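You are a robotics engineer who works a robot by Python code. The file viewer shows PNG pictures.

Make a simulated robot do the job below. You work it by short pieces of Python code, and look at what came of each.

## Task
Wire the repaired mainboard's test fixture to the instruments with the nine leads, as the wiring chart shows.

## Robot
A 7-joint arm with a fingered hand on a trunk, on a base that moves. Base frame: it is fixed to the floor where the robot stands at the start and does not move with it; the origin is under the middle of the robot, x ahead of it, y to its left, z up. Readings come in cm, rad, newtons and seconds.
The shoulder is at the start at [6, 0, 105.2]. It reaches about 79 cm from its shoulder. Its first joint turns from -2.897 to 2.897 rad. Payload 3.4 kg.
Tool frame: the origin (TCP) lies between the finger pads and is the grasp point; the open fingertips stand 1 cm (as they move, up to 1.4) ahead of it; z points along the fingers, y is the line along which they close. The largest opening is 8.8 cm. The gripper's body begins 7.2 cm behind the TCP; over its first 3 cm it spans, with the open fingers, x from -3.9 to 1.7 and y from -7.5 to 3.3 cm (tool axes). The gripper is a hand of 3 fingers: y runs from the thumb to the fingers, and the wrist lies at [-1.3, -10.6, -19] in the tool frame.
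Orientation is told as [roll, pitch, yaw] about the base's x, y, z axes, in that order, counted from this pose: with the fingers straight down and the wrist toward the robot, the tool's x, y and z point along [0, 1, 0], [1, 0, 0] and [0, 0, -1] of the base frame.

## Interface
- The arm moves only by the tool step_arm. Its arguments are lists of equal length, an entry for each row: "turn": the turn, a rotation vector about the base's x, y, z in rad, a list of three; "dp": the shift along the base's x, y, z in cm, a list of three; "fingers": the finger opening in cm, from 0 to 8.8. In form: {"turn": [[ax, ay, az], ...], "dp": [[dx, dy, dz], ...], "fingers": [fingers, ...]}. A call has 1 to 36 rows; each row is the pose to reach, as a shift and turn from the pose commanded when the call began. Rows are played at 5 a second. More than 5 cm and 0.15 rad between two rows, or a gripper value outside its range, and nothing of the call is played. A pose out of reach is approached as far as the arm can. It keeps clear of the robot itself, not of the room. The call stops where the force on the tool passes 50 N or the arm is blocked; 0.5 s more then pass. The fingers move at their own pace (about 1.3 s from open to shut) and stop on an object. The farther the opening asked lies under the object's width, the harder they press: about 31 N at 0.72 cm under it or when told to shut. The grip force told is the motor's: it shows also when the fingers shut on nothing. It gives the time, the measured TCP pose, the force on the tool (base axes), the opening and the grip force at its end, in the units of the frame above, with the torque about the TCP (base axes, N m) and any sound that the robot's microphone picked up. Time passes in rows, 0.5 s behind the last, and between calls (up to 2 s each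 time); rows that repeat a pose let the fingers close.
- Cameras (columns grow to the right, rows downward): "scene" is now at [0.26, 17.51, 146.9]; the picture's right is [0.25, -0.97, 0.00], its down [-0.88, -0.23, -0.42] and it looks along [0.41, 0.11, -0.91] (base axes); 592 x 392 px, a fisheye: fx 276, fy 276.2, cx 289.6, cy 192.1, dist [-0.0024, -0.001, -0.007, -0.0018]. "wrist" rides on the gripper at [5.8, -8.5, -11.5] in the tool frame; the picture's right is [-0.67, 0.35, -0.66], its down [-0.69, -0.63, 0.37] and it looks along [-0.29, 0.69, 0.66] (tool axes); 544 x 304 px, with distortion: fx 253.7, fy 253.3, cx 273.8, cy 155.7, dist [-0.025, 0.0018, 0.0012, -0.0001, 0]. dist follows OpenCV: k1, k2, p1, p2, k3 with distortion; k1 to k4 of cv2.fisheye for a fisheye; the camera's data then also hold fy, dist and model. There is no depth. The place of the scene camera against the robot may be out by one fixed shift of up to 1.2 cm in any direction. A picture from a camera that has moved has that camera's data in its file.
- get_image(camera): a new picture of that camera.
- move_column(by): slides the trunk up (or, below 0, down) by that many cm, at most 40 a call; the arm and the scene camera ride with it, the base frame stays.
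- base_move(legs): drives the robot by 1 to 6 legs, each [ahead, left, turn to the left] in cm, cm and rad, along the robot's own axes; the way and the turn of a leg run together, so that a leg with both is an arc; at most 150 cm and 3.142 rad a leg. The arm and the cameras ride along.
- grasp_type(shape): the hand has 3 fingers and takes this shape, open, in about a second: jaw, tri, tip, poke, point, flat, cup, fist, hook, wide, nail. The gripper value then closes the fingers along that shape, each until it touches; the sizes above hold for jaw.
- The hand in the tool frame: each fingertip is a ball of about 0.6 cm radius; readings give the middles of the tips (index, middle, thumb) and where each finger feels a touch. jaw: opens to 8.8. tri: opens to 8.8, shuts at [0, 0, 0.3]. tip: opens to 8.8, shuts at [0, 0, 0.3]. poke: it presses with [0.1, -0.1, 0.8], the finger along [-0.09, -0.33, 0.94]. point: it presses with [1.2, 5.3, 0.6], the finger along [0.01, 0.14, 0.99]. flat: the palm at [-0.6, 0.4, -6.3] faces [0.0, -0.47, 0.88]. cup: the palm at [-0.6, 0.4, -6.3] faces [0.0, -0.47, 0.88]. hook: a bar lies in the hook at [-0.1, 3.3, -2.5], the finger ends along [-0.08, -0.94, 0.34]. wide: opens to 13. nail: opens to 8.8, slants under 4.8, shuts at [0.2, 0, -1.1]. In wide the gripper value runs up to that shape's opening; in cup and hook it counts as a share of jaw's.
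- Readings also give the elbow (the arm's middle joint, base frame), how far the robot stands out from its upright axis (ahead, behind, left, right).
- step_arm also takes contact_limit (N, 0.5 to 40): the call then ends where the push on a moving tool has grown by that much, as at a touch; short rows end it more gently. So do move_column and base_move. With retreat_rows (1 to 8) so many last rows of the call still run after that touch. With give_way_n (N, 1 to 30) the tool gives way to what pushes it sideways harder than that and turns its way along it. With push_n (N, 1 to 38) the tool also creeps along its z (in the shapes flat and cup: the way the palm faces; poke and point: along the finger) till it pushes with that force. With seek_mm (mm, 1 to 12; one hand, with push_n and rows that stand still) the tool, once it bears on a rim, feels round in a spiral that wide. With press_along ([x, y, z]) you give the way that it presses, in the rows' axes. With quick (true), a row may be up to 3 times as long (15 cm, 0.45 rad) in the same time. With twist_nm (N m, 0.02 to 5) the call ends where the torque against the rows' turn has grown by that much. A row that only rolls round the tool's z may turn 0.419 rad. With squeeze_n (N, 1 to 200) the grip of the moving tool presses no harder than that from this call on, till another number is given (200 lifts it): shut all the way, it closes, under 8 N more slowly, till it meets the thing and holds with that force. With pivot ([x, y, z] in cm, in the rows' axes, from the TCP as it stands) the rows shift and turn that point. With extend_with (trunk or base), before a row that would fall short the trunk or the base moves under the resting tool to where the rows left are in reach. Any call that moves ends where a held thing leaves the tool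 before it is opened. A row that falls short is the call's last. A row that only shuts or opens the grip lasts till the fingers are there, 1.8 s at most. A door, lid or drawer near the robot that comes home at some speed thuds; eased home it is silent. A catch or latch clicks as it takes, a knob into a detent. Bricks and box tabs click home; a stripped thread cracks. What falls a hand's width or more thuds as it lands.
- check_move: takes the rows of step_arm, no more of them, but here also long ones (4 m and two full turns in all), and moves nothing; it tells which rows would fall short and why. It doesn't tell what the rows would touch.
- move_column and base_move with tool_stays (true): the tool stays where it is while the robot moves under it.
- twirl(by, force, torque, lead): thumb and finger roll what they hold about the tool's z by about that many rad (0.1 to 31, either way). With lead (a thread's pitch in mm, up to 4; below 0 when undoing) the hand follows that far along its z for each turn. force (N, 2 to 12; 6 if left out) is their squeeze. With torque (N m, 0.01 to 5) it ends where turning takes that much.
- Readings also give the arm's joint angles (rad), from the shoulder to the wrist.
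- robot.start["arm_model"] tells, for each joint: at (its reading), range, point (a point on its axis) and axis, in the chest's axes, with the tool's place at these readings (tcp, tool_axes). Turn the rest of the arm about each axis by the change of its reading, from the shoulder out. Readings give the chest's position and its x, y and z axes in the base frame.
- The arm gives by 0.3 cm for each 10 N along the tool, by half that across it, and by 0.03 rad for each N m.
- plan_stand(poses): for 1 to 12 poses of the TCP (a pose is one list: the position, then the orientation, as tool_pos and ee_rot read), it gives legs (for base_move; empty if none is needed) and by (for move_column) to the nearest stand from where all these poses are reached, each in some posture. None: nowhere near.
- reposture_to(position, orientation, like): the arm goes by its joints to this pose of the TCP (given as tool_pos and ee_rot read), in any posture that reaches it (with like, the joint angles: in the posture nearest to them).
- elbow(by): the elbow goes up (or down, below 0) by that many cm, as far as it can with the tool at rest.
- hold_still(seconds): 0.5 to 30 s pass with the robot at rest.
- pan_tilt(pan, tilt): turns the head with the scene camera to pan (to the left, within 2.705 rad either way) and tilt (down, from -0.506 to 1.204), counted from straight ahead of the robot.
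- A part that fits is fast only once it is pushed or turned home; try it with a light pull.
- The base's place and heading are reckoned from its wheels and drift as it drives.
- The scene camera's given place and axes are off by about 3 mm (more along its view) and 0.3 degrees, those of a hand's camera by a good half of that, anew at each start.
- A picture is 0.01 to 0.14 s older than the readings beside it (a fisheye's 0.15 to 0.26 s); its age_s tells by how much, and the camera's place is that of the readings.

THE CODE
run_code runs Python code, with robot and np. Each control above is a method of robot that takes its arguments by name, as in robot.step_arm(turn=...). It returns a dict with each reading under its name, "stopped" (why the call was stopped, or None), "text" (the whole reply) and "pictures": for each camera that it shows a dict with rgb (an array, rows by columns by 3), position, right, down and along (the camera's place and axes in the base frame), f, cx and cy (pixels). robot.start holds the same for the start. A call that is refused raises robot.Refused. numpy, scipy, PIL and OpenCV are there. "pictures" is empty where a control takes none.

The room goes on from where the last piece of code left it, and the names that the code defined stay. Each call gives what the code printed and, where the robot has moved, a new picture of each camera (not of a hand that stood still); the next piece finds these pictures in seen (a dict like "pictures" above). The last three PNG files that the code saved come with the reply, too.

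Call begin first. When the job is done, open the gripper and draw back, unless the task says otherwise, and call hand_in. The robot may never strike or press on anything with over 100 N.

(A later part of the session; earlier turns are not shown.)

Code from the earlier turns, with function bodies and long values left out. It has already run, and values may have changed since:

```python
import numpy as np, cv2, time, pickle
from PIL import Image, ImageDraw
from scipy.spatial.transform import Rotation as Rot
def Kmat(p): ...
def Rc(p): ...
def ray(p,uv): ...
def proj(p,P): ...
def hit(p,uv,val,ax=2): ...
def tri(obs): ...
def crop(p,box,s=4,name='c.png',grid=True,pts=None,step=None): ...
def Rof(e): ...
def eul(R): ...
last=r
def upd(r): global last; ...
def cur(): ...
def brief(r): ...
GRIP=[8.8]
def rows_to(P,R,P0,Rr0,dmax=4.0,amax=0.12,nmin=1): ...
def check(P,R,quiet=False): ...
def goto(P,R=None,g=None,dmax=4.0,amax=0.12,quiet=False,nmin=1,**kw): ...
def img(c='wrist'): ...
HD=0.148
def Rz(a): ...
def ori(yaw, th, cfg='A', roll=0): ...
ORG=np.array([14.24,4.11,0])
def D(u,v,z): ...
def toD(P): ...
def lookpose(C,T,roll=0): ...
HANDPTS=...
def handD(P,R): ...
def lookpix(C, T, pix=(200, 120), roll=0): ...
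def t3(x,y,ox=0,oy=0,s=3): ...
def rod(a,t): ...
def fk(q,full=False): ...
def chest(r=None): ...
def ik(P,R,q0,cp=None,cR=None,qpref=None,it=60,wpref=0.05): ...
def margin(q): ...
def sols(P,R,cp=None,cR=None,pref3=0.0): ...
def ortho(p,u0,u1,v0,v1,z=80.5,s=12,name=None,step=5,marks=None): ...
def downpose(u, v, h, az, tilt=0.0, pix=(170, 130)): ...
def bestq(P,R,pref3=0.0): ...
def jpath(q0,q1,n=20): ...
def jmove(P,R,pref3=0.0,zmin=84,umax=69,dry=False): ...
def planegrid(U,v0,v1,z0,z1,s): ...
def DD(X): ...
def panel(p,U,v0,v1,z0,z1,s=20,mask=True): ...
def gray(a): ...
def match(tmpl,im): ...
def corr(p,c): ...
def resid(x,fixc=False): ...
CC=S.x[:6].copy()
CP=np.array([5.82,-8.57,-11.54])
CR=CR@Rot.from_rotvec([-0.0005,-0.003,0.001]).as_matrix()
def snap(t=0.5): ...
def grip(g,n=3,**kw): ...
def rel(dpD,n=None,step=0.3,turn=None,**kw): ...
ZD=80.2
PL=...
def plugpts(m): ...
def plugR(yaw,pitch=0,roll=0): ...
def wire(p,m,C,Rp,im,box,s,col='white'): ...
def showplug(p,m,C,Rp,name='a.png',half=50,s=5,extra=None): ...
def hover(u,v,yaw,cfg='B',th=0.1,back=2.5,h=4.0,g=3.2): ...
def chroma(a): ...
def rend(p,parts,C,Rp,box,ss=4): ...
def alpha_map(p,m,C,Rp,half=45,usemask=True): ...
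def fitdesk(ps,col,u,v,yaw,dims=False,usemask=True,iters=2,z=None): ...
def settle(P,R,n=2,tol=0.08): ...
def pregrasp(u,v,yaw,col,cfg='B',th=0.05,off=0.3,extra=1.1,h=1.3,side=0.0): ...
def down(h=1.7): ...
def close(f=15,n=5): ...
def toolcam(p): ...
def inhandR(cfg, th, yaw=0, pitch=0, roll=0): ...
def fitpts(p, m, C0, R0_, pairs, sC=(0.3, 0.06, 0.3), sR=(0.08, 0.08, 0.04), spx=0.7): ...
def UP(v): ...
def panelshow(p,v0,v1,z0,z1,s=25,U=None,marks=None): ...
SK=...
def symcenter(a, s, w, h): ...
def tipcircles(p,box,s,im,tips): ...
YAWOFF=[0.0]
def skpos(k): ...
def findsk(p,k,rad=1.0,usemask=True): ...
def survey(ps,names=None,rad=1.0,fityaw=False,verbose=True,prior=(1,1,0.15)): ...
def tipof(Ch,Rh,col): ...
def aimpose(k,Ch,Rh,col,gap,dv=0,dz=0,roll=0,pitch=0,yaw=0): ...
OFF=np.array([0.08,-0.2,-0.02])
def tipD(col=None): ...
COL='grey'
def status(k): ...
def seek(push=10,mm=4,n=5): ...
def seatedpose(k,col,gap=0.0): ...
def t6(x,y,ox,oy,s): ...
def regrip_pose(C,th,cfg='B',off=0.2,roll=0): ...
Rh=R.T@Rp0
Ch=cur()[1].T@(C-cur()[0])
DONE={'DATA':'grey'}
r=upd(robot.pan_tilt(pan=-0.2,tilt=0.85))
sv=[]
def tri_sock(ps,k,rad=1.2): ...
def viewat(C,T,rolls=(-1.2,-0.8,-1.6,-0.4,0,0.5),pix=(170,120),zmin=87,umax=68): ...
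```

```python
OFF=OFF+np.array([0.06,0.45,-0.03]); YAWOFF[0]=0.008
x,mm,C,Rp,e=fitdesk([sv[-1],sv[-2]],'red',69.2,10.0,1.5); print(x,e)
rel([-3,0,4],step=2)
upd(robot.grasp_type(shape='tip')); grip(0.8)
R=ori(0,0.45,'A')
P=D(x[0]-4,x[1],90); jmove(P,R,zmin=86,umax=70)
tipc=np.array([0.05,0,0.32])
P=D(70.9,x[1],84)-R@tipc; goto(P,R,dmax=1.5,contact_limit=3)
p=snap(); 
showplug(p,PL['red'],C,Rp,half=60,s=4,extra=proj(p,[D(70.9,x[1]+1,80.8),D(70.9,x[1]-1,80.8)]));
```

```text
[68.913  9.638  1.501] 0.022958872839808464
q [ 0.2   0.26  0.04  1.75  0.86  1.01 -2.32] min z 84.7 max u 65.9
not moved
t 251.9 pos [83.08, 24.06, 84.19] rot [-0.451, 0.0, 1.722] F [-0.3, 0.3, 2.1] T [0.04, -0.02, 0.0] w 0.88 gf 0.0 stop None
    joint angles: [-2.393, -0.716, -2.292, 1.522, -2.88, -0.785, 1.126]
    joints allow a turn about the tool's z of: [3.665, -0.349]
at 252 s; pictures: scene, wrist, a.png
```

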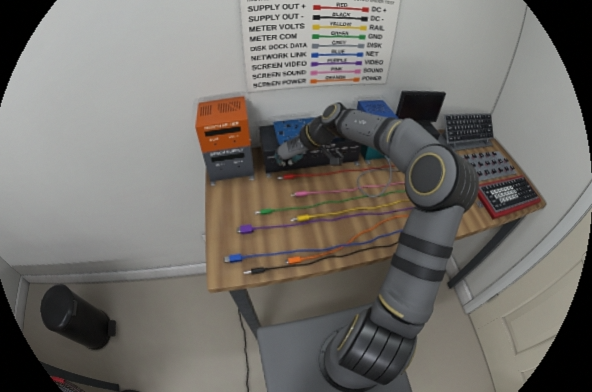

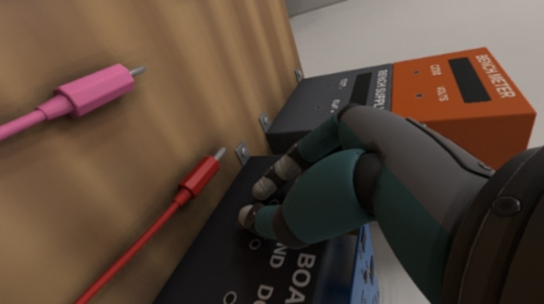

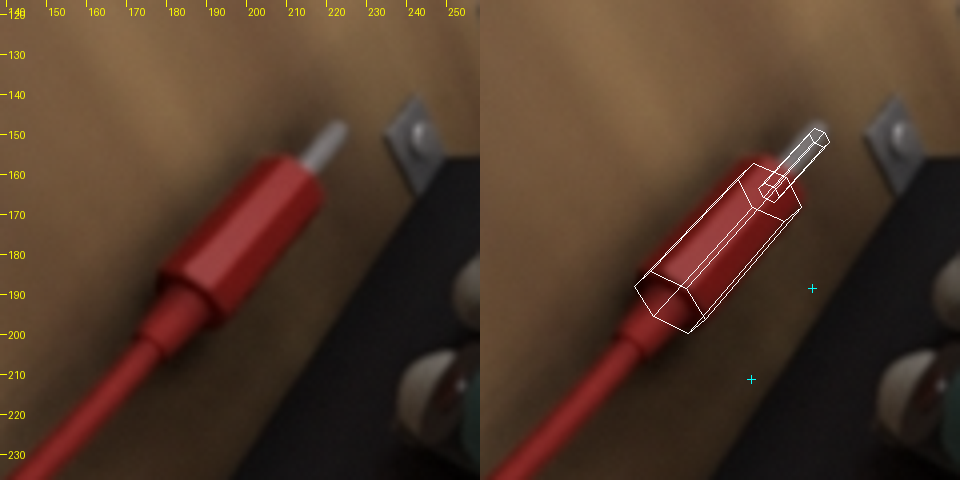

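```python
def jmove(P,R,pref3=0.0,zmin=87,umax=69,dry=False):
    q=bestq(P,R,pref3)
    if q is None: raise RuntimeError('no ik')
    H=jpath(last['joint angles'],q)
    print('q',np.round(q,2),'min z',H[:,:,2].min().round(1),'max u',H[:,:,0].max().round(1))
    if dry: return None
    if H[:,:,2].min()<zmin or H[:,:,0].max()>umax: raise RuntimeError('joint path too close')
    r=upd(robot.reposture_to(position=list(map(float,P)),orientation=eul(R).tolist(),like=q.tolist())); print('  at',toD(r['tool_pos']),r['joint angles'],r['stopped']); return r
def octa(m):
    L,W=m['L']/2,m['W']/2; t=W*np.tan(np.pi/8)
    return [(W,t),(t,W),(-t,W),(-W,t),(-W,-t),(-t,-W),(t,-W),(W,-t)]
def plugpts(m):
    L,W,H=m['L']/2,m['W']/2,m['H']/2
    sec=octa(m) if m['hexa'] else [(W,H),(-W,H),(-W,-H),(W,-H)]
    body=np.array([(x,y,z) for x in (-L,L) for y,z in sec])
    ts=[(m['TW']/2*a,m['TH']/2*b) for a,b in ((1,1),(-1,1),(-1,-1),(1,-1))] if not m['hexa'] else [(m['TW']/2*np.cos(t),m['TW']/2*np.sin(t)) for t in np.arange(6)*np.pi/3]
    tong=np.array([(x,y,z) for x in (L,L+m['TL']) for y,z in ts])
    rel_=np.array([(x,r*np.cos(t),r*np.sin(t)) for x,r in ((-L,0.32),(-L-0.9,0.25)) for t in np.arange(8)*np.pi/4])
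    return body,tong,rel_
for c in ('red','black','yellow','green','pink'): PL[c].update(W=1.1,H=1.1)
x,mm,C,Rp,e=fitdesk([p],'red',*x,dims=False,usemask=False); print(x,e)
P=D(70.75,x[1],81.3)-R@tipc; print(check(P,R,quiet=True)['text'])
r=goto(P,R,dmax=0.4,contact_limit=2.5)
r=rel([0,0,-0.7],step=0.12,contact_limit=2); brief(r)
rel([0,0,0.12],n=1)
r=rel([-3.0,0,0],step=0.3,contact_limit=4); brief(r)
r=rel([0.5,0,0],step=0.3); r=rel([-1,0,4],step=1); 
p=snap(); crop(p,(0,0,400,304),2,'a.png');
```

```text
[68.822  9.646  1.53 ] 0.11165234446525574
every row is in reach
fingertips at the last pose, as now bent (base frame): [[82.6, 24.8, 81.2], [81.7, 23.4, 85.3], [82.9, 22.8, 81.3]]
t 254.4 pos [82.59, 23.7, 81.49] rot [-0.451, 0.0, 1.722] F [-0.1, 0.2, -0.1] T [0.01, 0.04, -0.01] w 0.88 gf 0.1 stop None
    joint angles: [-2.377, -0.75, -2.295, 1.571, -2.878, -0.726, 1.079]
    joints allow a turn about the tool's z of: [3.665, -0.349]
t 256.3 pos [82.59, 23.89, 81.08] rot [-0.451, 0.0, 1.722] F [-0.5, 0.1, 1.2] T [0.01, 0.02, 0.02] w 0.89 gf 0.0 stop stopped in row 6: the force on the tool changed by as much as was asked; the commanded pose now lies on the row's line, as far along as the tool got
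    touch: [[0.35, 1.12, 1.04], -, -]
    joint angles: [-2.384, -0.761, -2.302, 1.573, -2.878, -0.714, 1.072]
    joints allow a turn about the tool's z of: [3.665, -0.349]
    stopped in row 6: the force on the tool changed by as much as was asked; the commanded pose now lies on the row's line, as far along as the tool got
t 259.5 pos [79.78, 23.37, 81.27] rot [-0.451, 0.0, 1.722] F [-0.6, -0.2, 0.1] T [-0.02, 0.02, -0.01] w 0.73 gf 0.1 stop None
    joint angles: [-2.276, -0.681, -2.239, 1.728, -2.824, -0.672, 1.021]
    joints allow a turn about the tool's z of: [3.491, -0.349]
at 262 s; pictures: scene, wrist, a.png
```

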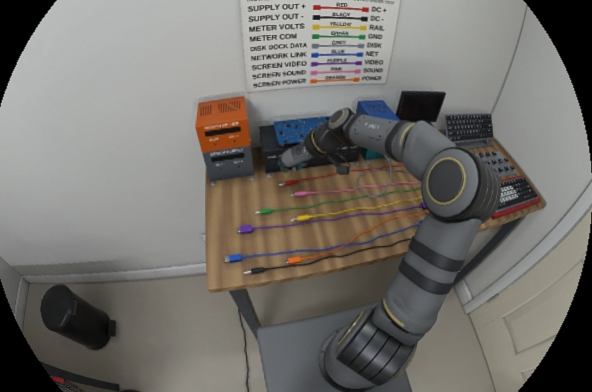

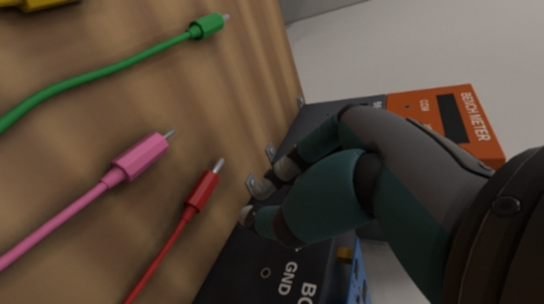

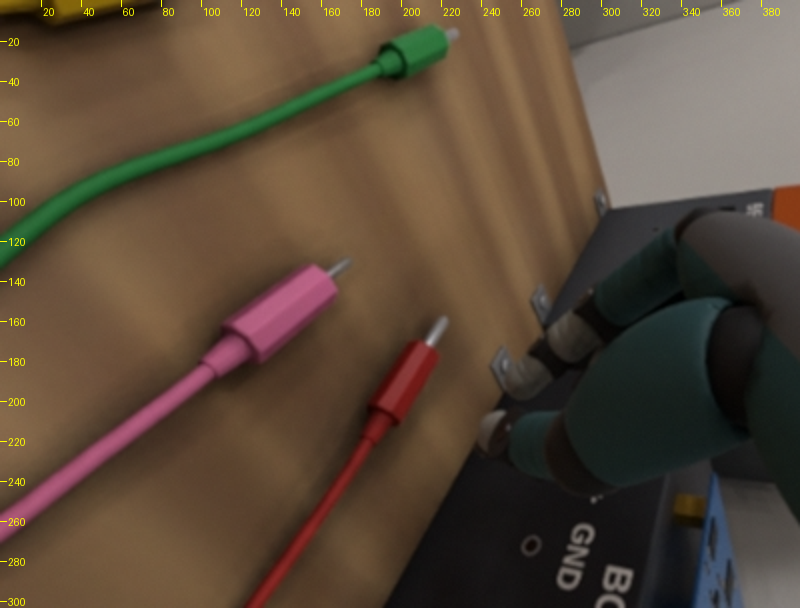

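```python
rel([-9,0,14],step=2.5)
upd(robot.grasp_type(shape='tri')); grip(2.4)
jmove(D(57,8,100),ori(np.pi/2,0.15,'B'),zmin=88)
def look_plug(col,u,v,yaw,cfg='B',th=0.15,h=3.5,back=2.5,side=1.5,name='a.png'):
    R=ori(yaw,th,cfg); ax=np.array([np.cos(yaw),np.sin(yaw),0]); yy=toD(ORG+R[:,1]); xx=toD(ORG+R[:,0])
    P=D(*(np.array([u,v,ZD+1+h])-xx*np.array([1,1,0])*back-yy*side))
    goto(P,R,dmax=3,quiet=True); p=snap()
    x,mm,C,Rp,e=fitdesk([p],col,u,v,yaw,iters=3); print('fit',x,round(e,3))
    a=np.array(showplug(p,mm,C,Rp,None,half=50,s=4))
    b=np.array(ortho(p,x[0]-5,x[0]+5,x[1]-6,x[1]+6,z=ZD+0.4,s=40,step=1,marks=[x[:2]]))
    Image.fromarray(np.hstack([a,b])).save(name)
    return x,p
x,p=look_plug('red',66.7,9.5,1.75)
```

```text
q [ 0.07 -0.27  0.01  1.98  0.23  0.8  -0.12] min z 99.0 max u 76.1
Traceback (most recent call last):
  File "code51", line 4, in <module>
    jmove(D(57,8,100),ori(np.pi/2,0.15,'B'),zmin=88)
    ~~~~~^^^^^^^^^^^^^^^^^^^^^^^^^^^^^^^^^^^^^^^^^^^
  File "code50", line 8, in jmove
    if H[:,:,2].min()<zmin or H[:,:,0].max()>umax: raise RuntimeError('joint path too close')
                                                   ^^^^^^^^^^^^^^^^^^^^^^^^^^^^^^^^^^^^^^^^^^
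RuntimeError: joint path too close
at 267 s; pictures: scene, wrist
```

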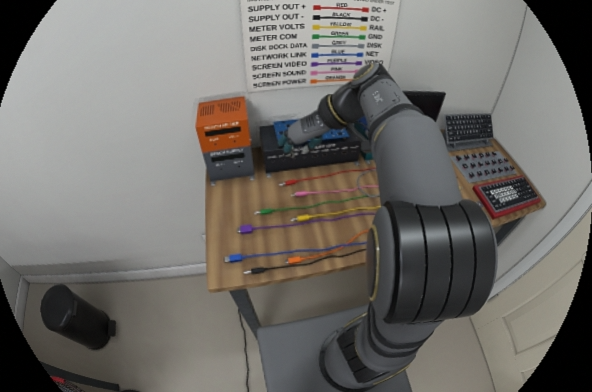

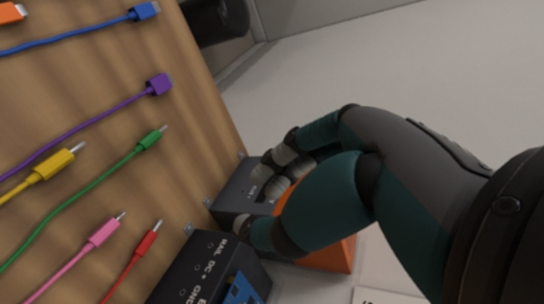

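```python
BOXES=[((39.5,-95,60),(90,33.5,82)),((72,19,80),(90,32.4,99.6)),((71.8,-13.2,80),(90,16,91.5)),((71.6,-24.3,80),(90,-15,94.7)),((71.4,-42.3,80),(90,-25.8,88.7)),((75.8,-42.8,80),(90,-25.5,102)),((82,-120,0),(120,120,250)),((39.5,-95,80),(90,-46.5,86)),((68,-95,80),(90,-46.5,95))]
HRAD=np.array([0.7,0.7,0.7,5,3,0.5,0.5,0.5,0.5])
def clearance(H,extra=()):
    H=np.array(H).reshape(-1,len(HANDPTS),3); best=99
    for lo,hi in list(BOXES)+list(extra):
        d=np.linalg.norm(np.maximum(np.maximum(np.array(lo)-H,H-np.array(hi)),0),axis=2)-HRAD
        best=min(best,d.min())
    return best
def cableboxes():
    out=[((45,-42,80),(72,30,84))]
    for k in DONE:
        v,z=SK[k]; out.append(((62,v-2,80),(72,v+2,z+1)))
    return out
def jmove(P,R,pref3=0.0,minc=2.0,dry=False,q=None):
    q=bestq(P,R,pref3) if q is None else q
    if q is None: raise RuntimeError('no ik')
    H=jpath(last['joint angles'],q,30); c=clearance(H,cableboxes())
    print('q',np.round(q,2),'clear',round(c,1))
    if dry: return c
    if c<minc: raise RuntimeError('joint path too close')
    r=upd(robot.reposture_to(position=list(map(float,P)),orientation=eul(R).tolist(),like=q.tolist())); print('  at',toD(r['tool_pos']),r['joint angles'],r['stopped']); return r
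rel([-8,0,6],step=2.5); print(last['joint angles'])
jmove(D(52,6,104),ori(np.pi/2,0.15,'B'),minc=5)
def look_plug(col,u,v,yaw,cfg='B',th=0.15,h=3.5,back=2.5,side=1.5,name='a.png'):
    R=ori(yaw,th,cfg); ax=np.array([np.cos(yaw),np.sin(yaw),0]); yy=toD(ORG+R[:,1]); xx=toD(ORG+R[:,0])
    P=D(*(np.array([u,v,ZD+1+h])-xx*np.array([1,1,0])*back-yy*side))
    goto(P,R,dmax=3,quiet=True); p=snap()
    x,mm,C,Rp,e=fitdesk([p],col,u,v,yaw,iters=3); print('fit',x,round(e,3),last['joint angles'])
    a=np.array(showplug(p,mm,C,Rp,None,half=50,s=4))
    b=np.array(ortho(p,x[0]-5,x[0]+5,x[1]-6,x[1]+6,z=ZD+0.4,s=40,step=1,marks=[x[:2]]))
    Image.fromarray(np.hstack([a,cv2.resize(b,(480,400))])).save(name)
    return x,p
x,p=look_plug('red',66.7,9.5,1.75)
```

```text
[-1.854, 0.518, -2.464, 1.902, -2.056, -1.723, 0.859]
q [ 0.18 -0.45  0.01  2.    0.27  0.98 -0.2 ] clear 6.1
Traceback (most recent call last):
  File "code52", line 24, in <module>
    jmove(D(52,6,104),ori(np.pi/2,0.15,'B'),minc=5)
    ~~~~~^^^^^^^^^^^^^^^^^^^^^^^^^^^^^^^^^^^^^^^^^^
  File "code52", line 22, in jmove
    r=upd(robot.reposture_to(position=list(map(float,P)),orientation=eul(R).tolist(),like=q.tolist())); print('  at',toD(r['tool_pos']),r['joint angles'],r['stopped']); return r
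          ~~~~~~~~~~~~~~~~~~^^^^^^^^^^^^^^^^^^^^^^^^^^^^^^^^^^^^^^^^^^^^^^^^^^^^^^^^^^^^^^^^^^^^^^^^^
Refused: it found no way there; nothing moved
at 269 s; pictures: scene, wrist
```

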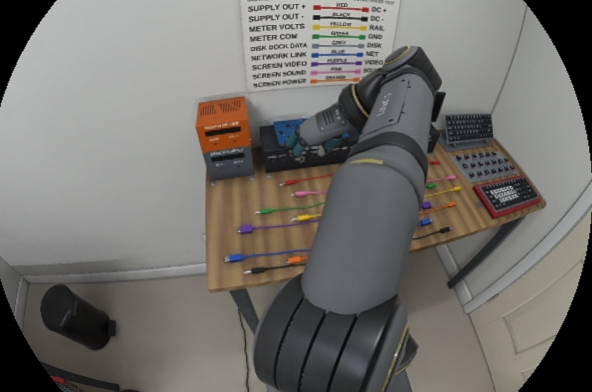

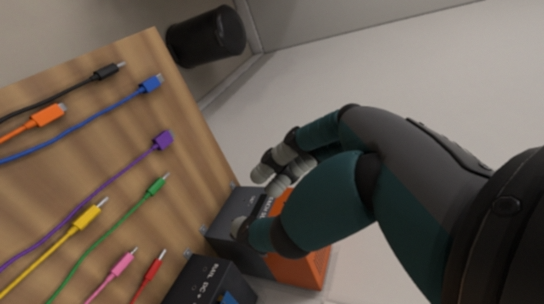

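```python
q0=np.array(last['joint angles']); q1=bestq(D(52,6,104),ori(np.pi/2,0.15,'B'))
def showpath(qs,n=6):
    cp,cR=chest()
    for a,b in zip(qs[:-1],qs[1:]):
        for s in np.linspace(0,1,n):
            q=np.array(a)*(1-s)+np.array(b)*s; p_,R_,ps,ax=fk(q,True)
            print(np.round(q,2),'tcp',np.round(toD(cp+cR@p_)),'elbow',np.round(toD(cp+cR@ps[3])),'wrist',np.round(toD(cp+cR@ps[5])),round(clearance(handD(cp+cR@p_,cR@R_),cableboxes()),1))
showpath([q0,q1],9)
print(toD(img('scene')['position']))
```

```text
[-1.85  0.52 -2.46  1.9  -2.06 -1.72  0.86] tcp [ 50.   9. 106.] elbow [ 18.  17. 117.] wrist [ 43.  -1. 123.] 20.4
[-1.6   0.4  -2.16  1.91 -1.76 -1.38  0.73] tcp [ 60.   8. 105.] elbow [ 22.  14. 118.] wrist [ 47.  -3. 118.] 12.7
[-1.35  0.28 -1.85  1.93 -1.47 -1.05  0.59] tcp [ 68.   3. 105.] elbow [ 24.  11. 119.] wrist [ 50.  -5. 114.] 11.1
[-1.09  0.16 -1.54  1.94 -1.18 -0.71  0.46] tcp [ 71.  -3. 105.] elbow [ 24.   8. 119.] wrist [ 51.  -6. 111.] 6.7
[-0.84  0.03 -1.23  1.95 -0.89 -0.37  0.33] tcp [ 71.  -9. 104.] elbow [ 23.   5. 119.] wrist [ 50.  -7. 111.] 6.4
[-0.58 -0.09 -0.92  1.96 -0.6  -0.03  0.2 ] tcp [ 68. -12. 103.] elbow [ 20.   3. 120.] wrist [ 49.  -6. 113.] 9.0
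[-0.33 -0.21 -0.61  1.97 -0.31  0.31  0.06] tcp [ 64.  -9. 102.] elbow [ 17.   3. 120.] wrist [ 47.  -5. 116.] 9.9
[-0.07 -0.33 -0.3   1.98 -0.02  0.65 -0.07] tcp [ 58.  -3. 103.] elbow [ 14.   4. 119.] wrist [ 44.  -2. 120.] 14.1
[ 0.18 -0.45  0.01  2.    0.27  0.98 -0.2 ] tcp [ 52.   6. 104.] elbow [ 11.   7. 118.] wrist [ 41.   2. 123.] 18.4
[ 15.358  19.873 137.15 ]
at 269 s; pictures: none, as the robot has not moved
```

```python
def qmove(q):
    cp,cR=chest(); p_,R_=fk(q)
    r=upd(robot.reposture_to(position=(cp+cR@p_).tolist(),orientation=eul(cR@R_).tolist(),like=list(map(float,q)))); print('  at',np.round(toD(r['tool_pos']),1),r['joint angles'],r['stopped']); return r
for s in (0.33,0.66,1.0): qmove(q0*(1-s)+q1*s)
def look_plug(col,u,v,yaw,cfg='B',th=0.15,h=3.5,back=2.5,side=1.5,name='a.png'):
    R=ori(yaw,th,cfg); ax=np.array([np.cos(yaw),np.sin(yaw),0]); yy=toD(ORG+R[:,1]); xx=toD(ORG+R[:,0])
    P=D(*(np.array([u,v,ZD+1+h])-xx*np.array([1,1,0])*back-yy*side))
    goto(P,R,dmax=3,quiet=True); p=snap()
    x,mm,C,Rp,e=fitdesk([p],col,u,v,yaw,iters=3); print('fit',x,round(e,3),last['joint angles'])
    a=np.array(showplug(p,mm,C,Rp,None,half=50,s=4))
    b=np.array(ortho(p,x[0]-5,x[0]+5,x[1]-6,x[1]+6,z=ZD+0.4,s=40,step=1,marks=[x[:2]]))
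    Image.fromarray(np.hstack([a,cv2.resize(b,(480,400))])).save(name)
    return x,p
x,p=look_plug('red',66.7,9.5,1.75)
```

```text
at [ 70.5  -1.  105.1] [-1.171, 0.197, -1.637, 1.925, -1.293, -0.829, 0.511] None
  at [ 66.9 -11.5 102.6] [-0.52, -0.115, -0.843, 1.953, -0.391, 0.066, 0.028] None
  at [ 52.1   5.9 103.9] [0.161, -0.447, -0.005, 1.99, 0.258, 0.983, -0.192] None
fit [66.544  9.811  1.639] 0.016 [0.084, 0.248, -0.045, 1.906, 0.695, 0.494, -0.789]
at 278 s; pictures: scene, wrist, a.png
```

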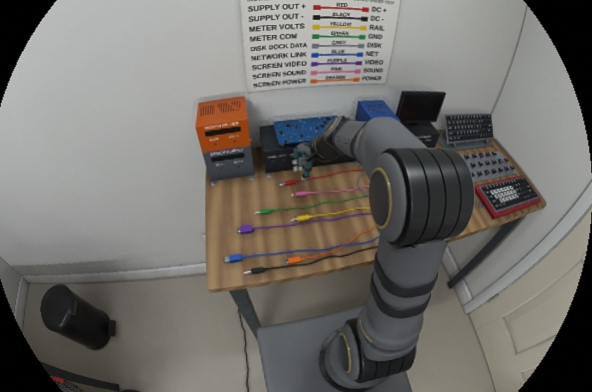

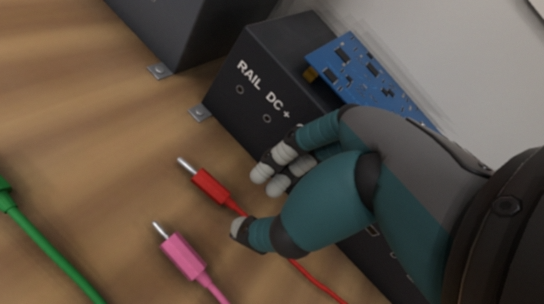

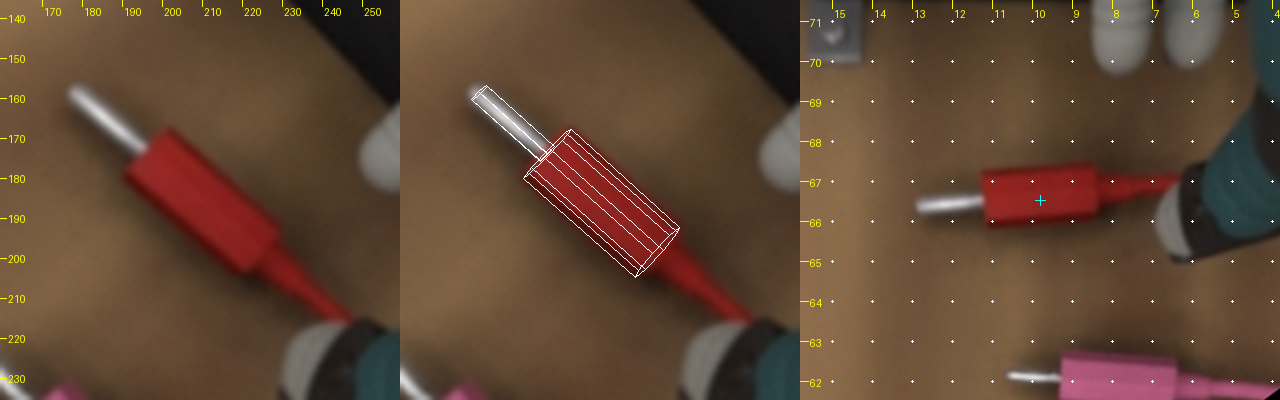

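```python
def pick(x,col,cfg='B',th=0.15,off=0.35,f=31,extra=1.1,side=0.0,lift=2.5):
    global Ch,Rh,COL
    COL=col
    pregrasp(*x,col,cfg,th,off,extra,side=side)
    r=rel([0,0,-1.8],step=0.12,contact_limit=2); print('down: z',r['tool_pos'][2],r.get('touch'),bool(r['stopped']))
    pa=snap(); P,R=cur()
    r=grip(0.0,5,squeeze_n=f); print('shut w',r['gripper_width'],r['gripper_force'],r.get('touch'),r['fingertips'])
    pb=snap(); P,R=cur()
    Ch=R.T@(D(x[0],x[1],ZD+PL[col]['H']/2)-P); Rh=R.T@plugR(x[2]); print('by desk fit',Ch)
    r=rel([0,0,lift],step=0.5); pc=snap(); print('lifted w',last['gripper_width'],last['gripper_force'],last.get('touch'),last['fingertips'],r['stopped'])
    Ch[1]=ycenter()
    ims=[np.array(crop(q,(200,150,310,250),4,None)) for q in (pa,pb,pc)]
    im=Image.fromarray(ims[2]); wire(toolcam(pc),PL[col],Ch,Rh,im,np.array((200,150,310,250)),4); ims.append(np.array(im))
    Image.fromarray(np.vstack([np.hstack(ims[:2]),np.hstack(ims[2:])])).save('a.png')
    return pc
def ycenter():
    t=last.get('touch'); f=np.array(last['fingertips'])
    y1=(f[0,1]+f[1,1])/4+f[2,1]/2
    try:
        t=np.array(t,float); return (y1+(t[0,1]+t[1,1])/4+t[2,1]/2)/2
    except Exception: return y1
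pc=pick(x,'red')
```

```text
t 281.7 pos [78.69, 23.22, 82.44] rot [0.154, 0.006, 0.21] F [0.3, -0.4, -0.4] T [0.0, 0.0, -0.03] w 2.19 gf 0.1 stop None
    joint angles: [-0.031, 0.288, -0.066, 1.939, 0.623, 0.34, -0.571]
    joints allow a turn about the tool's z of: [0.0, -2.269]
down: z 81.07 [None, [-1.13, 1.55, 1.08], None] True
shut w 0.46 31.3 [[0.81, 0.45, 0.4], [-0.58, 0.64, 0.36], [0.09, -0.73, 0.29]] [[0.88, 0.74, 0.24], [-0.6, 0.91, 0.27], [-0.04, -1.01, 0.24]]
by desk fit [ 0.113 -0.187  0.382]
lifted w 0.42 31.2 [[0.8, 0.59, 0.5], [-0.82, 0.48, 0.32], [0.08, -0.7, 0.21]] [[0.77, 0.78, 0.43], [-0.82, 0.85, 0.35], [0.16, -1.03, 0.22]] None
at 290 s; pictures: scene, wrist, a.png
```

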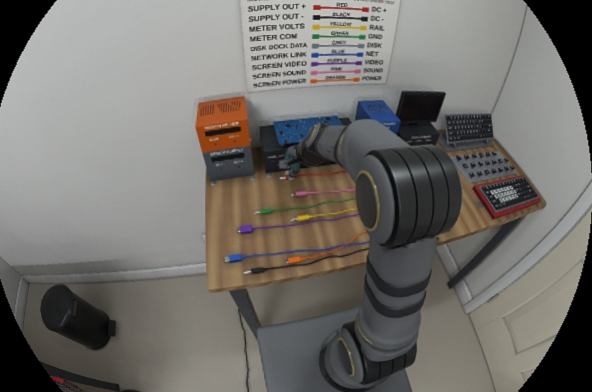

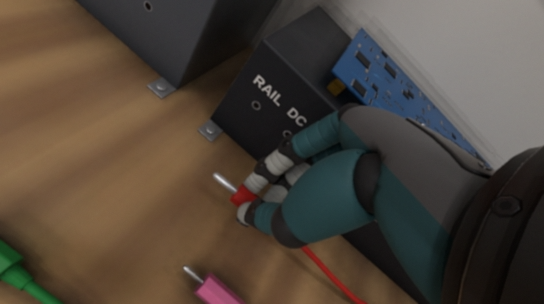

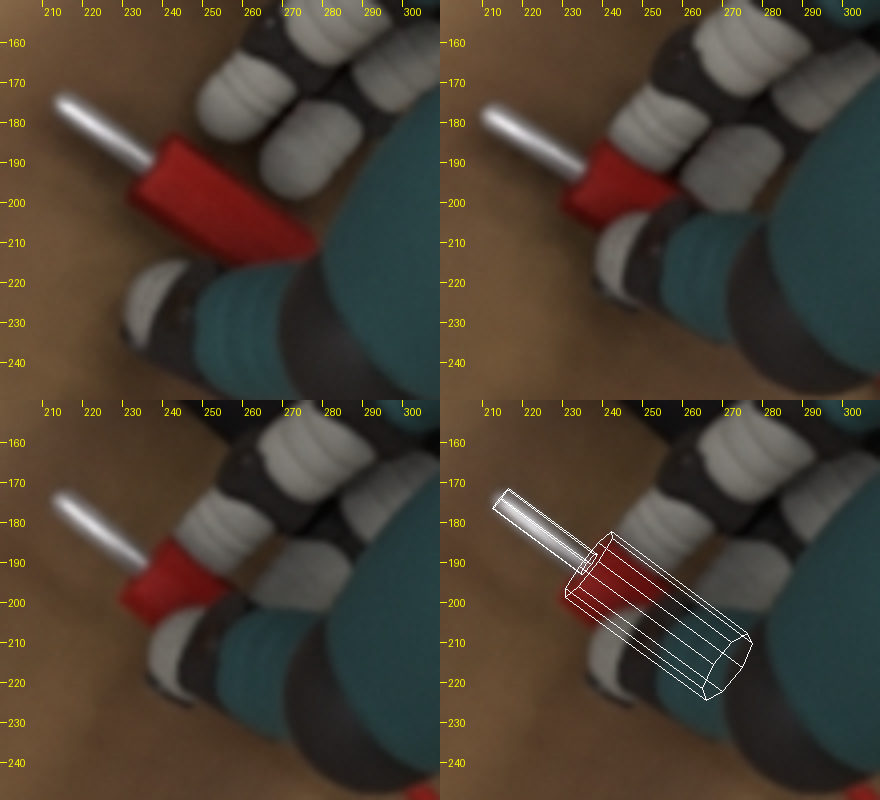

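```python
EST=dict(P=np.array(last['tool_pos'],float),var=0.08**2)
def fuse(Pm,sd):
    k=EST['var']/(EST['var']+sd**2); 
    if np.linalg.norm(Pm-EST['P'])>0.4: k=1; EST['var']=sd**2
    else: EST['var']*=(1-k)
    EST['P']=EST['P']+k*(Pm-EST['P'])
def upd(r,cmd=None):
    global last
    if 'tool_pos' in r:
        same=r['tool_pos']==last['tool_pos']; last=r
        Pm=np.array(r['tool_pos'],float); F=np.linalg.norm(r['contact_force'])
        if same and cmd is None: return r
        if cmd is None or r['stopped']: EST['var']+=0.1**2 if np.linalg.norm(Pm-EST['P'])<0.3 else 1
        else: EST['P']=EST['P']+cmd; EST['var']+=(0.02+0.008*np.linalg.norm(cmd)+(0.1 if F>3 else 0))**2
        if not same: fuse(Pm,0.08)
    return r
def cur(): return EST['P'].copy(),Rof(last['ee_rot'])
def STEP(turn,dp,**kw):
    r=robot.step_arm(turn=turn,dp=dp,fingers=[GRIP[0]]*len(dp),**kw)
    return upd(r,None if 'push_n' in kw or 'pivot' in kw else np.array(dp[-1],float))
def goto(P,R=None,g=None,dmax=4.0,amax=0.12,quiet=False,nmin=1,**kw):
    P0,Rr0=cur()
    if R is None: R=Rr0
    if g is not None: GRIP[0]=g
    dp,tn=rows_to(P,R,P0,Rr0,dmax,amax,nmin)
    if len(dp)>36:
        k=35/len(dp); Pm=P0+(np.array(P)-P0)*k; Rm=Rot.from_rotvec(Rot.from_matrix(R@Rr0.T).as_rotvec()*k).as_matrix()@Rr0
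        r=goto(Pm,Rm,None,dmax,amax,True,**kw)
        if r['stopped']: raise RuntimeError(r['stopped'])
        return goto(P,R,None,dmax,amax,quiet,**kw)
    r=STEP(tn,dp,**kw)
    if r['stopped'] or np.linalg.norm(np.array(r['tool_pos'])-P)>0.7: brief(r); raise RuntimeError('goto: '+str(r['stopped']))
    if not quiet: print('at',np.round(toD(cur()[0]),2),'q',r['joint angles'],'F',np.round(np.array(r['contact_force'])@Rz(HD),1),'w',r['gripper_width'])
    return r
def rel(dpD,n=None,step=0.3,turn=None,**kw):
    d=Rz(HD)@np.array(dpD,float); n=n or max(1,int(np.ceil(np.linalg.norm(d)/step)))
    t=np.zeros(3) if turn is None else Rz(HD)@np.array(turn,float)
    return STEP([(t*(i+1)/n).tolist() for i in range(n)],[(d*(i+1)/n).tolist() for i in range(n)],**kw)
def grip(g,n=3,**kw):
    GRIP[0]=g; return STEP([[0,0,0]]*n,[[0,0,0]]*n,**kw)
def snap(t=0.5):
    upd(robot.hold_still(seconds=t)); raw=img(); p=corr(raw,CC)
    Pc=np.array(raw['position'])-Rc(raw)@CR.T@CP
    if not np.allclose(raw['position'],EST.get('lastcam',0)): fuse(Pc,0.08); EST['lastcam']=np.array(raw['position'])
    p['rd']=dict(P=cur()[0],R=cur()[1],q=last['joint angles']); return p
def overview(name='a.png',u0=36,u1=76,v0=-48,v1=38,s=15,p=None):
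    p=p or img('scene'); q=dict(p); q['position']=np.array(p['position'])+Rz(HD)@np.array([-1.3,0.8,0])
    return ortho(q,u0,u1,v0,v1,name=name,s=s)
R=ori(np.pi/2,0.15,'B')
goto(D(63.5,20,87),R,dmax=1.5)
print(check(D(60,34,100),R,quiet=True)['text'])
goto(D(61,33,97),R,dmax=1.5)
overview();
```

```text
at [63.5  20.1  86.96] q [-0.579, 0.147, -0.3, 1.974, -0.051, 0.367, 0.38] F [1.  0.1 0.3] w 0.41
every row is in reach
fingertips at the last pose, as now bent (base frame): [[69.2, 47.4, 99.8], [69.4, 46.1, 99.6], [67.5, 46.5, 99.8]]
t 293.5 pos [72.6, 37.57, 90.42] rot [0.146, 0.006, 0.153] F [-0.4, -0.1, 0.5] T [0.01, -0.01, 0.01] w 0.0 gf 21.7 stop stopped in row 6: the held thing left the tool; the commanded pose is now the measured one
    joint angles: [-0.693, 0.127, -0.29, 1.869, -0.192, 0.517, 0.595]
    joints allow a turn about the tool's z of: [1.92, 0.0]
    heard: thud
    stopped in row 6: the held thing left the tool; the commanded pose is now the measured one
Traceback (most recent call last):
  File "code56", line 53, in <module>
    goto(D(61,33,97),R,dmax=1.5)
    ~~~~^^^^^^^^^^^^^^^^^^^^^^^^
  File "code56", line 33, in goto
    if r['stopped'] or np.linalg.norm(np.array(r['tool_pos'])-P)>0.7: brief(r); raise RuntimeError('goto: '+str(r['stopped']))
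                                                                                ^^^^^^^^^^^^^^^^^^^^^^^^^^^^^^^^^^^^^^^^^^^^^^
RuntimeError: goto: stopped in row 6: the held thing left the tool; the commanded pose is now the measured one
at 294 s; pictures: scene, wrist
```

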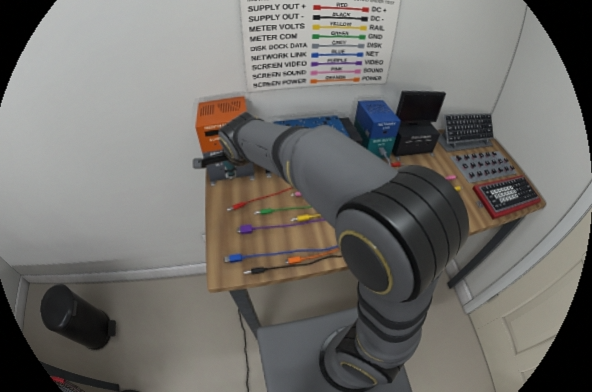

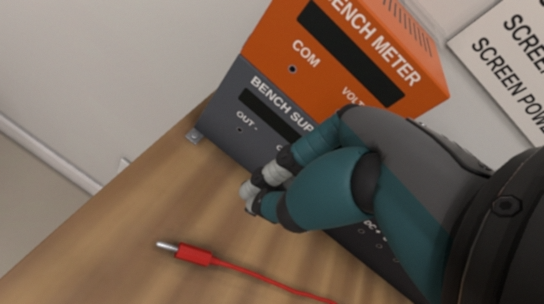

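```python
grip(2.4)
pdrop=snap()
goto(D(55,22,100),R)
P,R2=downpose(60,-10,108,-0.8); jmove(P,R2,pref3=0.5)
t3_=snap(); ortho(t3_,46,74,-32,14,z=80.5,s=26,name='a.png',step=2);
```

```text
at [ 54.84  21.89 100.06] q [-0.717, -0.26, -0.225, 1.951, -0.312, 0.822, 0.665] F [1.  0.1 0.4] w 2.33
q [0.79 0.14 0.27 1.74 0.28 1.1  0.94] clear 4.1
  at [58.515 -7.561 92.76 ] [0.723, 0.147, 0.199, 1.737, 0.284, 1.105, 0.935] None
at 301 s; pictures: scene, wrist, a.png
```

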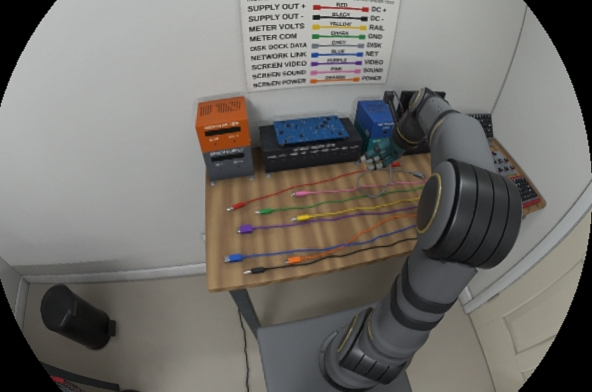

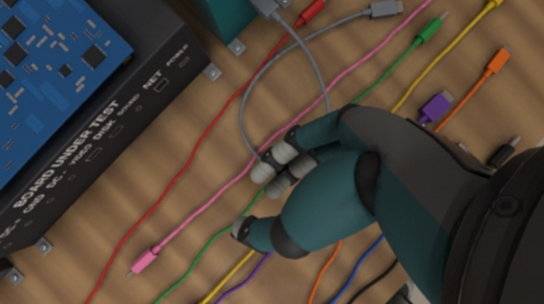

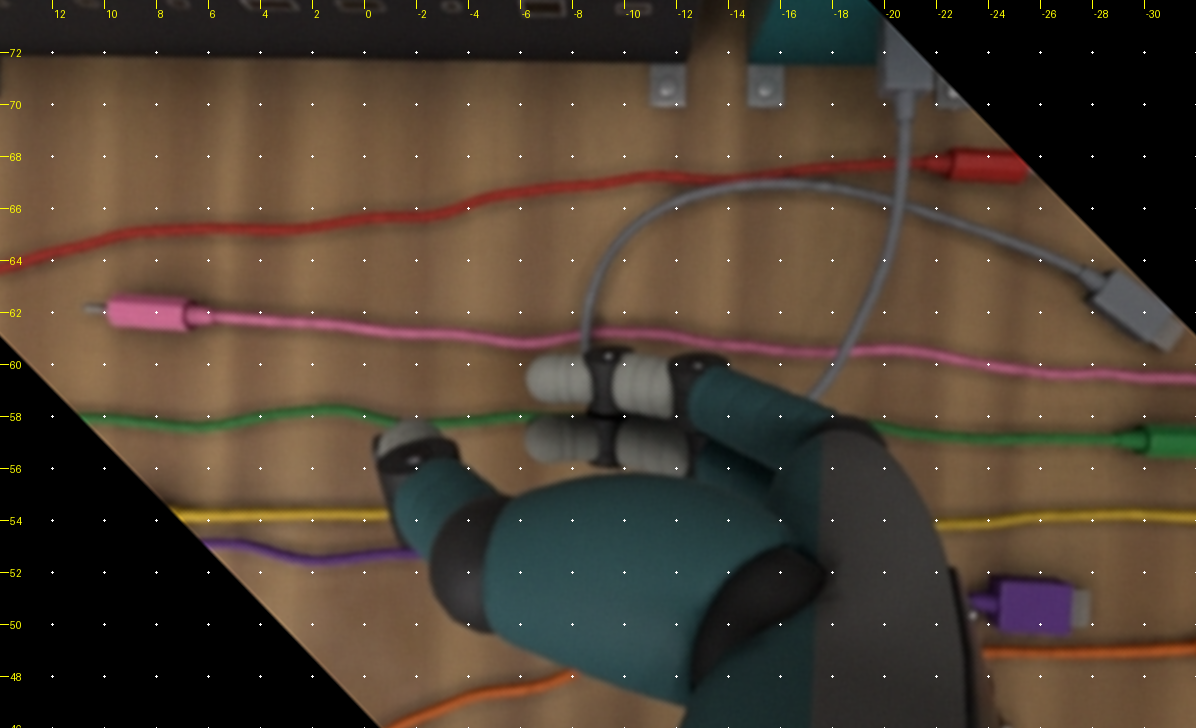

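```python
print(toD(hit(pdrop,[(195,255),(165,246)],80.75)))
g=toD(hit(pdrop,[(195,255),(165,246)],80.75)); yaw=np.arctan2(*(g[1]-g[0])[[1,0]]); print(yaw)
rel([0,0,4],step=2)
jmove(D(56,20,95),ori(yaw,0.05,'B'))
x,p=look_plug('red',g[0,0],g[0,1],yaw,th=0.05)
```

```text
[[61.242 24.412 80.75 ]
 [60.543 26.851 80.75 ]]
1.8497646236832965
q [-0.33 -0.2   0.    2.06  0.02  0.64  0.06] clear 7.5
  at [55.961 20.067 94.96 ] [-0.298, -0.197, 0.023, 2.056, 0.035, 0.635, 0.031] None
fit [61.11  24.681  1.837] 0.014 [-0.298, 0.126, 0.031, 2.066, 0.035, 0.302, 0.042]
at 306 s; pictures: scene, wrist, a.png
```

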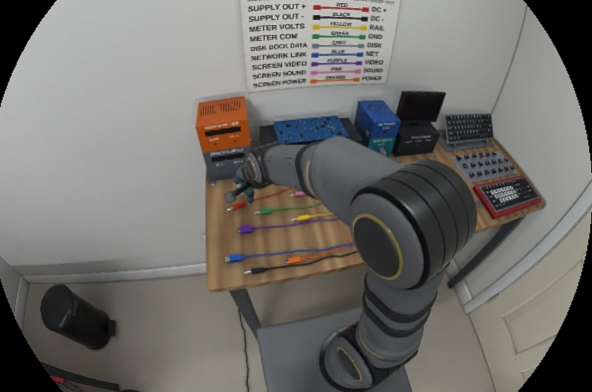

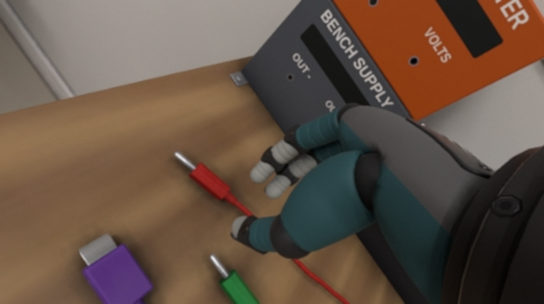

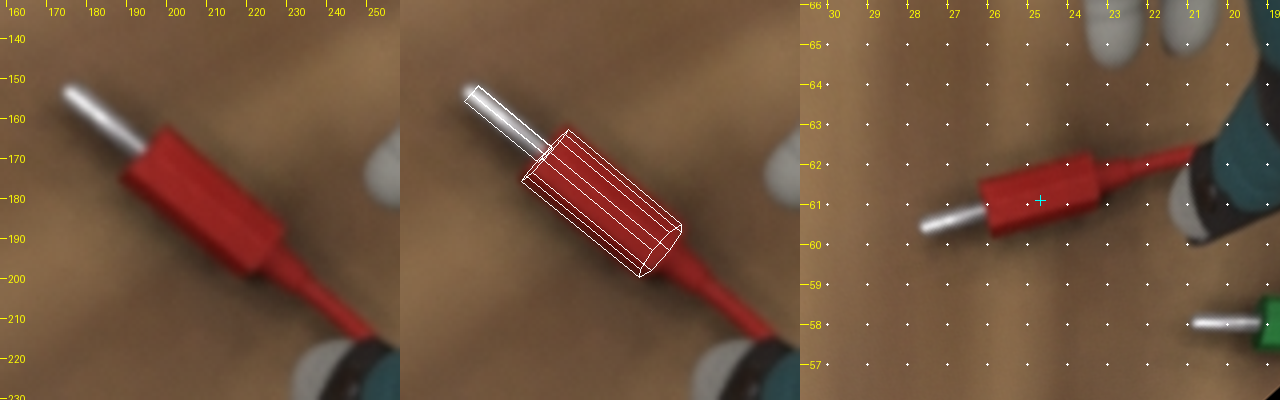

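```python
def pick(x,col,cfg='B',th=0.03,off=0.3,f=12,extra=1.1,side=0.0,lift=1.2,press=5,show=True):
    global Ch,Rh,COL,PICS
    COL=col
    pregrasp(*x,col,cfg,th,off,extra,side=side)
    r=rel([0,0,-1.8],step=0.12,contact_limit=2); print('down: z',round(cur()[0][2],2),r.get('touch'),bool(r['stopped']))
    pa=snap()
    if press: r=grip(GRIP[0],4,push_n=press,press_along=[0,0,-1]); print('pressed z',r['tool_pos'][2],r.get('mean force'),r.get('touch'))
    r=grip(0.0,5,squeeze_n=f); print('shut w',r['gripper_width'],r['gripper_force'],r.get('mean force'),r.get('touch'),r['fingertips'])
    pb=snap(); P,R=cur()
    Ch=R.T@(D(x[0],x[1],ZD+PL[col]['H']/2)-P); Rh=R.T@plugR(x[2]); print('by desk fit',Ch)
    r=rel([0,0,lift],step=0.4); pc=snap(); print('lifted w',last['gripper_width'],last['gripper_force'],last.get('touch'),last['fingertips'],r['stopped'])
    Ch[1]=ycenter()
    PICS=[pa,pb,pc]
    if show: showhand(PICS)
    return pc
def showhand(ps,name='a.png',box=(200,150,310,250),s=4):
    ims=[np.array(crop(q,box,s,None)) for q in ps]
    im=Image.fromarray(ims[-1]); wire(toolcam(ps[-1]),PL[COL],Ch,Rh,im,np.array(box),s); ims.append(np.array(im))
    if len(ims)==4: out=np.vstack([np.hstack(ims[:2]),np.hstack(ims[2:])])
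    elif len(ims)==6: out=np.vstack([np.hstack(ims[:3]),np.hstack(ims[3:])])
    else: out=np.hstack(ims)
    Image.fromarray(out).save(name)
pc=pick(x,'red')
for k in range(2):
    q=snap(8); PICS.append(q); print(last['gripper_width'],last['gripper_force'],last.get('touch'))
showhand(PICS)
```

```text
t 307.2 pos [71.15, 37.25, 82.43] rot [0.026, 0.003, 0.415] F [-0.4, -0.2, 0.1] T [0.0, -0.03, 0.0] w 2.23 gf 0.1 stop None
    joint angles: [-0.454, 0.216, -0.047, 2.021, -0.201, 0.271, 0.33]
    joints allow a turn about the tool's z of: [0.0, 0.0]
down: z 81.06 [None, [-1.06, 1.48, 1.03], None] True
pressed z 81.01 [0.3, 0.48, 2.95] [None, [-1.13, 1.56, 1.07], [0.23, -2.0, 0.93]]
shut w 0.81 11.5 [-1.54, -0.7, 5.9] [[0.79, 0.62, 0.25], [-0.86, 0.47, 0.33], [0.13, -1.0, 0.5]] [[0.69, 0.89, 0.37], [-0.76, 0.95, 0.37], [0.0, -1.11, 0.29]]
by desk fit [0.543 0.115 0.266]
lifted w 0.73 12.0 [[0.8, 0.55, 0.3], [-0.67, 0.48, 0.29], [0.03, -0.78, 0.26]] [[0.69, 0.89, 0.37], [-0.74, 0.85, 0.24], [-0.07, -1.1, 0.28]] None
0.61 12.1 [[0.73, 0.58, 0.25], [-0.68, 0.56, 0.37], [0.02, -0.8, 0.24]]
0.7 11.7 [[0.8, 0.47, 0.28], [-0.68, 0.48, 0.32], [0.03, -0.71, 0.28]]
at 333 s; pictures: scene, wrist, a.png
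```

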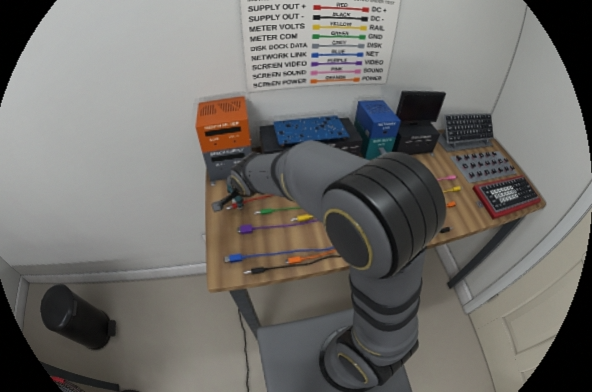

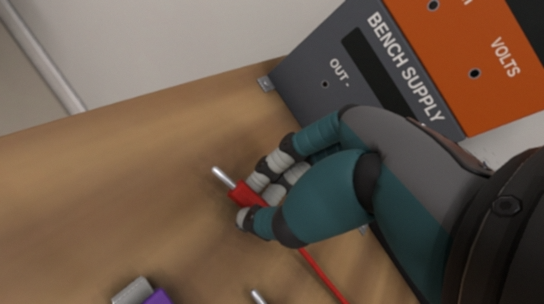

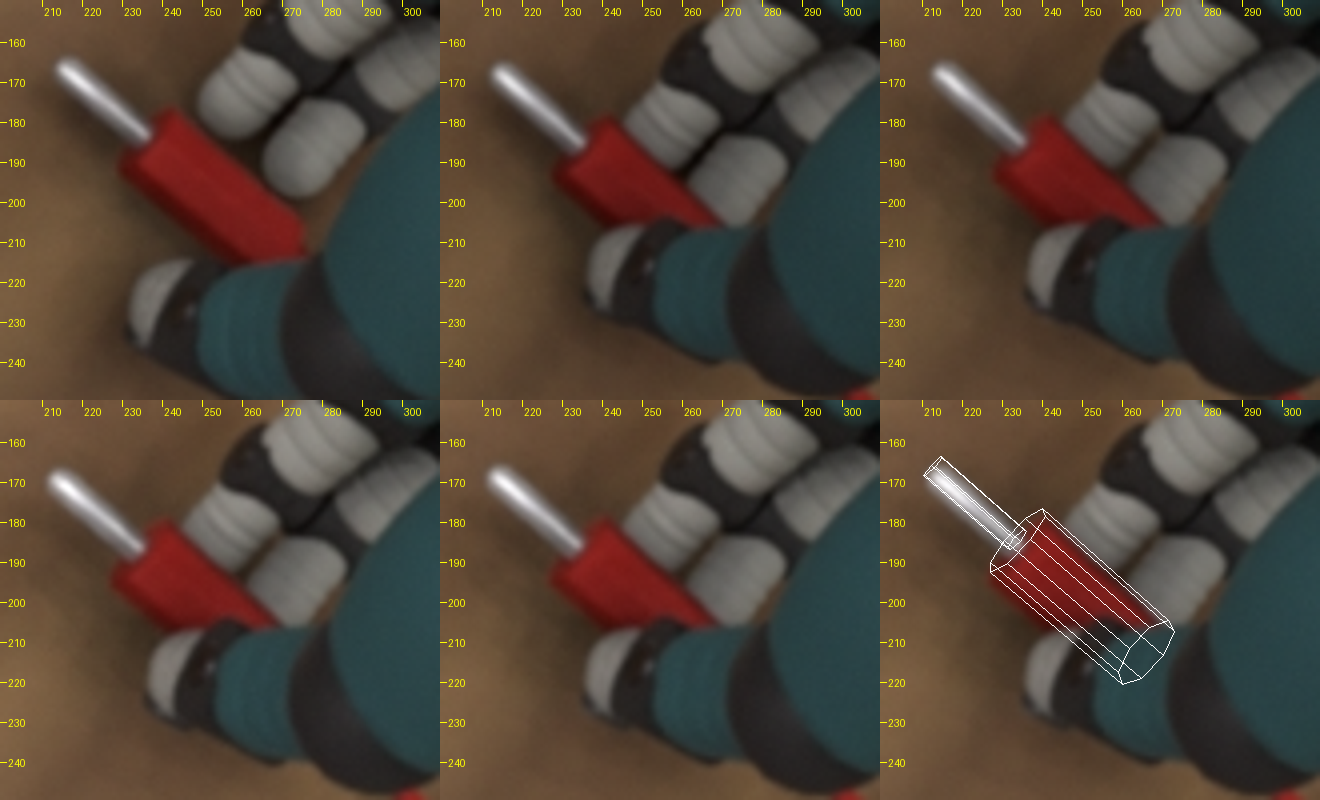

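```python
Ch=np.array([0.42,-0.12,0.36])
R=ori(np.pi/2,0.03,'B')
goto(D(61,29,86),R,dmax=1.0,amax=0.06); a=snap()
goto(D(61,32,94),R,dmax=1.0); b=snap()
goto(D(61,33,101),R,dmax=1.0); c=snap()
showhand([a,b,c]); print(last['touch'])
```

```text
at [60.95 29.01 86.06] q [-0.838, 0.243, -0.267, 1.869, -0.534, 0.527, 0.998] F [ 0.8 -0.4  0.6] w 0.69
at [61.11 31.96 93.95] q [-0.836, 0.223, -0.208, 1.625, -0.429, 0.796, 0.885] F [ 0.1 -1.1 -0.7] w 0.65
at [ 60.83  33.05 100.99] q [-0.834, 0.227, -0.18, 1.391, -0.379, 1.019, 0.799] F [0.2 1.  0.4] w 0.65
[[0.61, 0.53, 0.36], [-0.77, 0.58, 0.31], [0.04, -0.79, 0.29]]
at 341 s; pictures: scene, wrist, a.png
```

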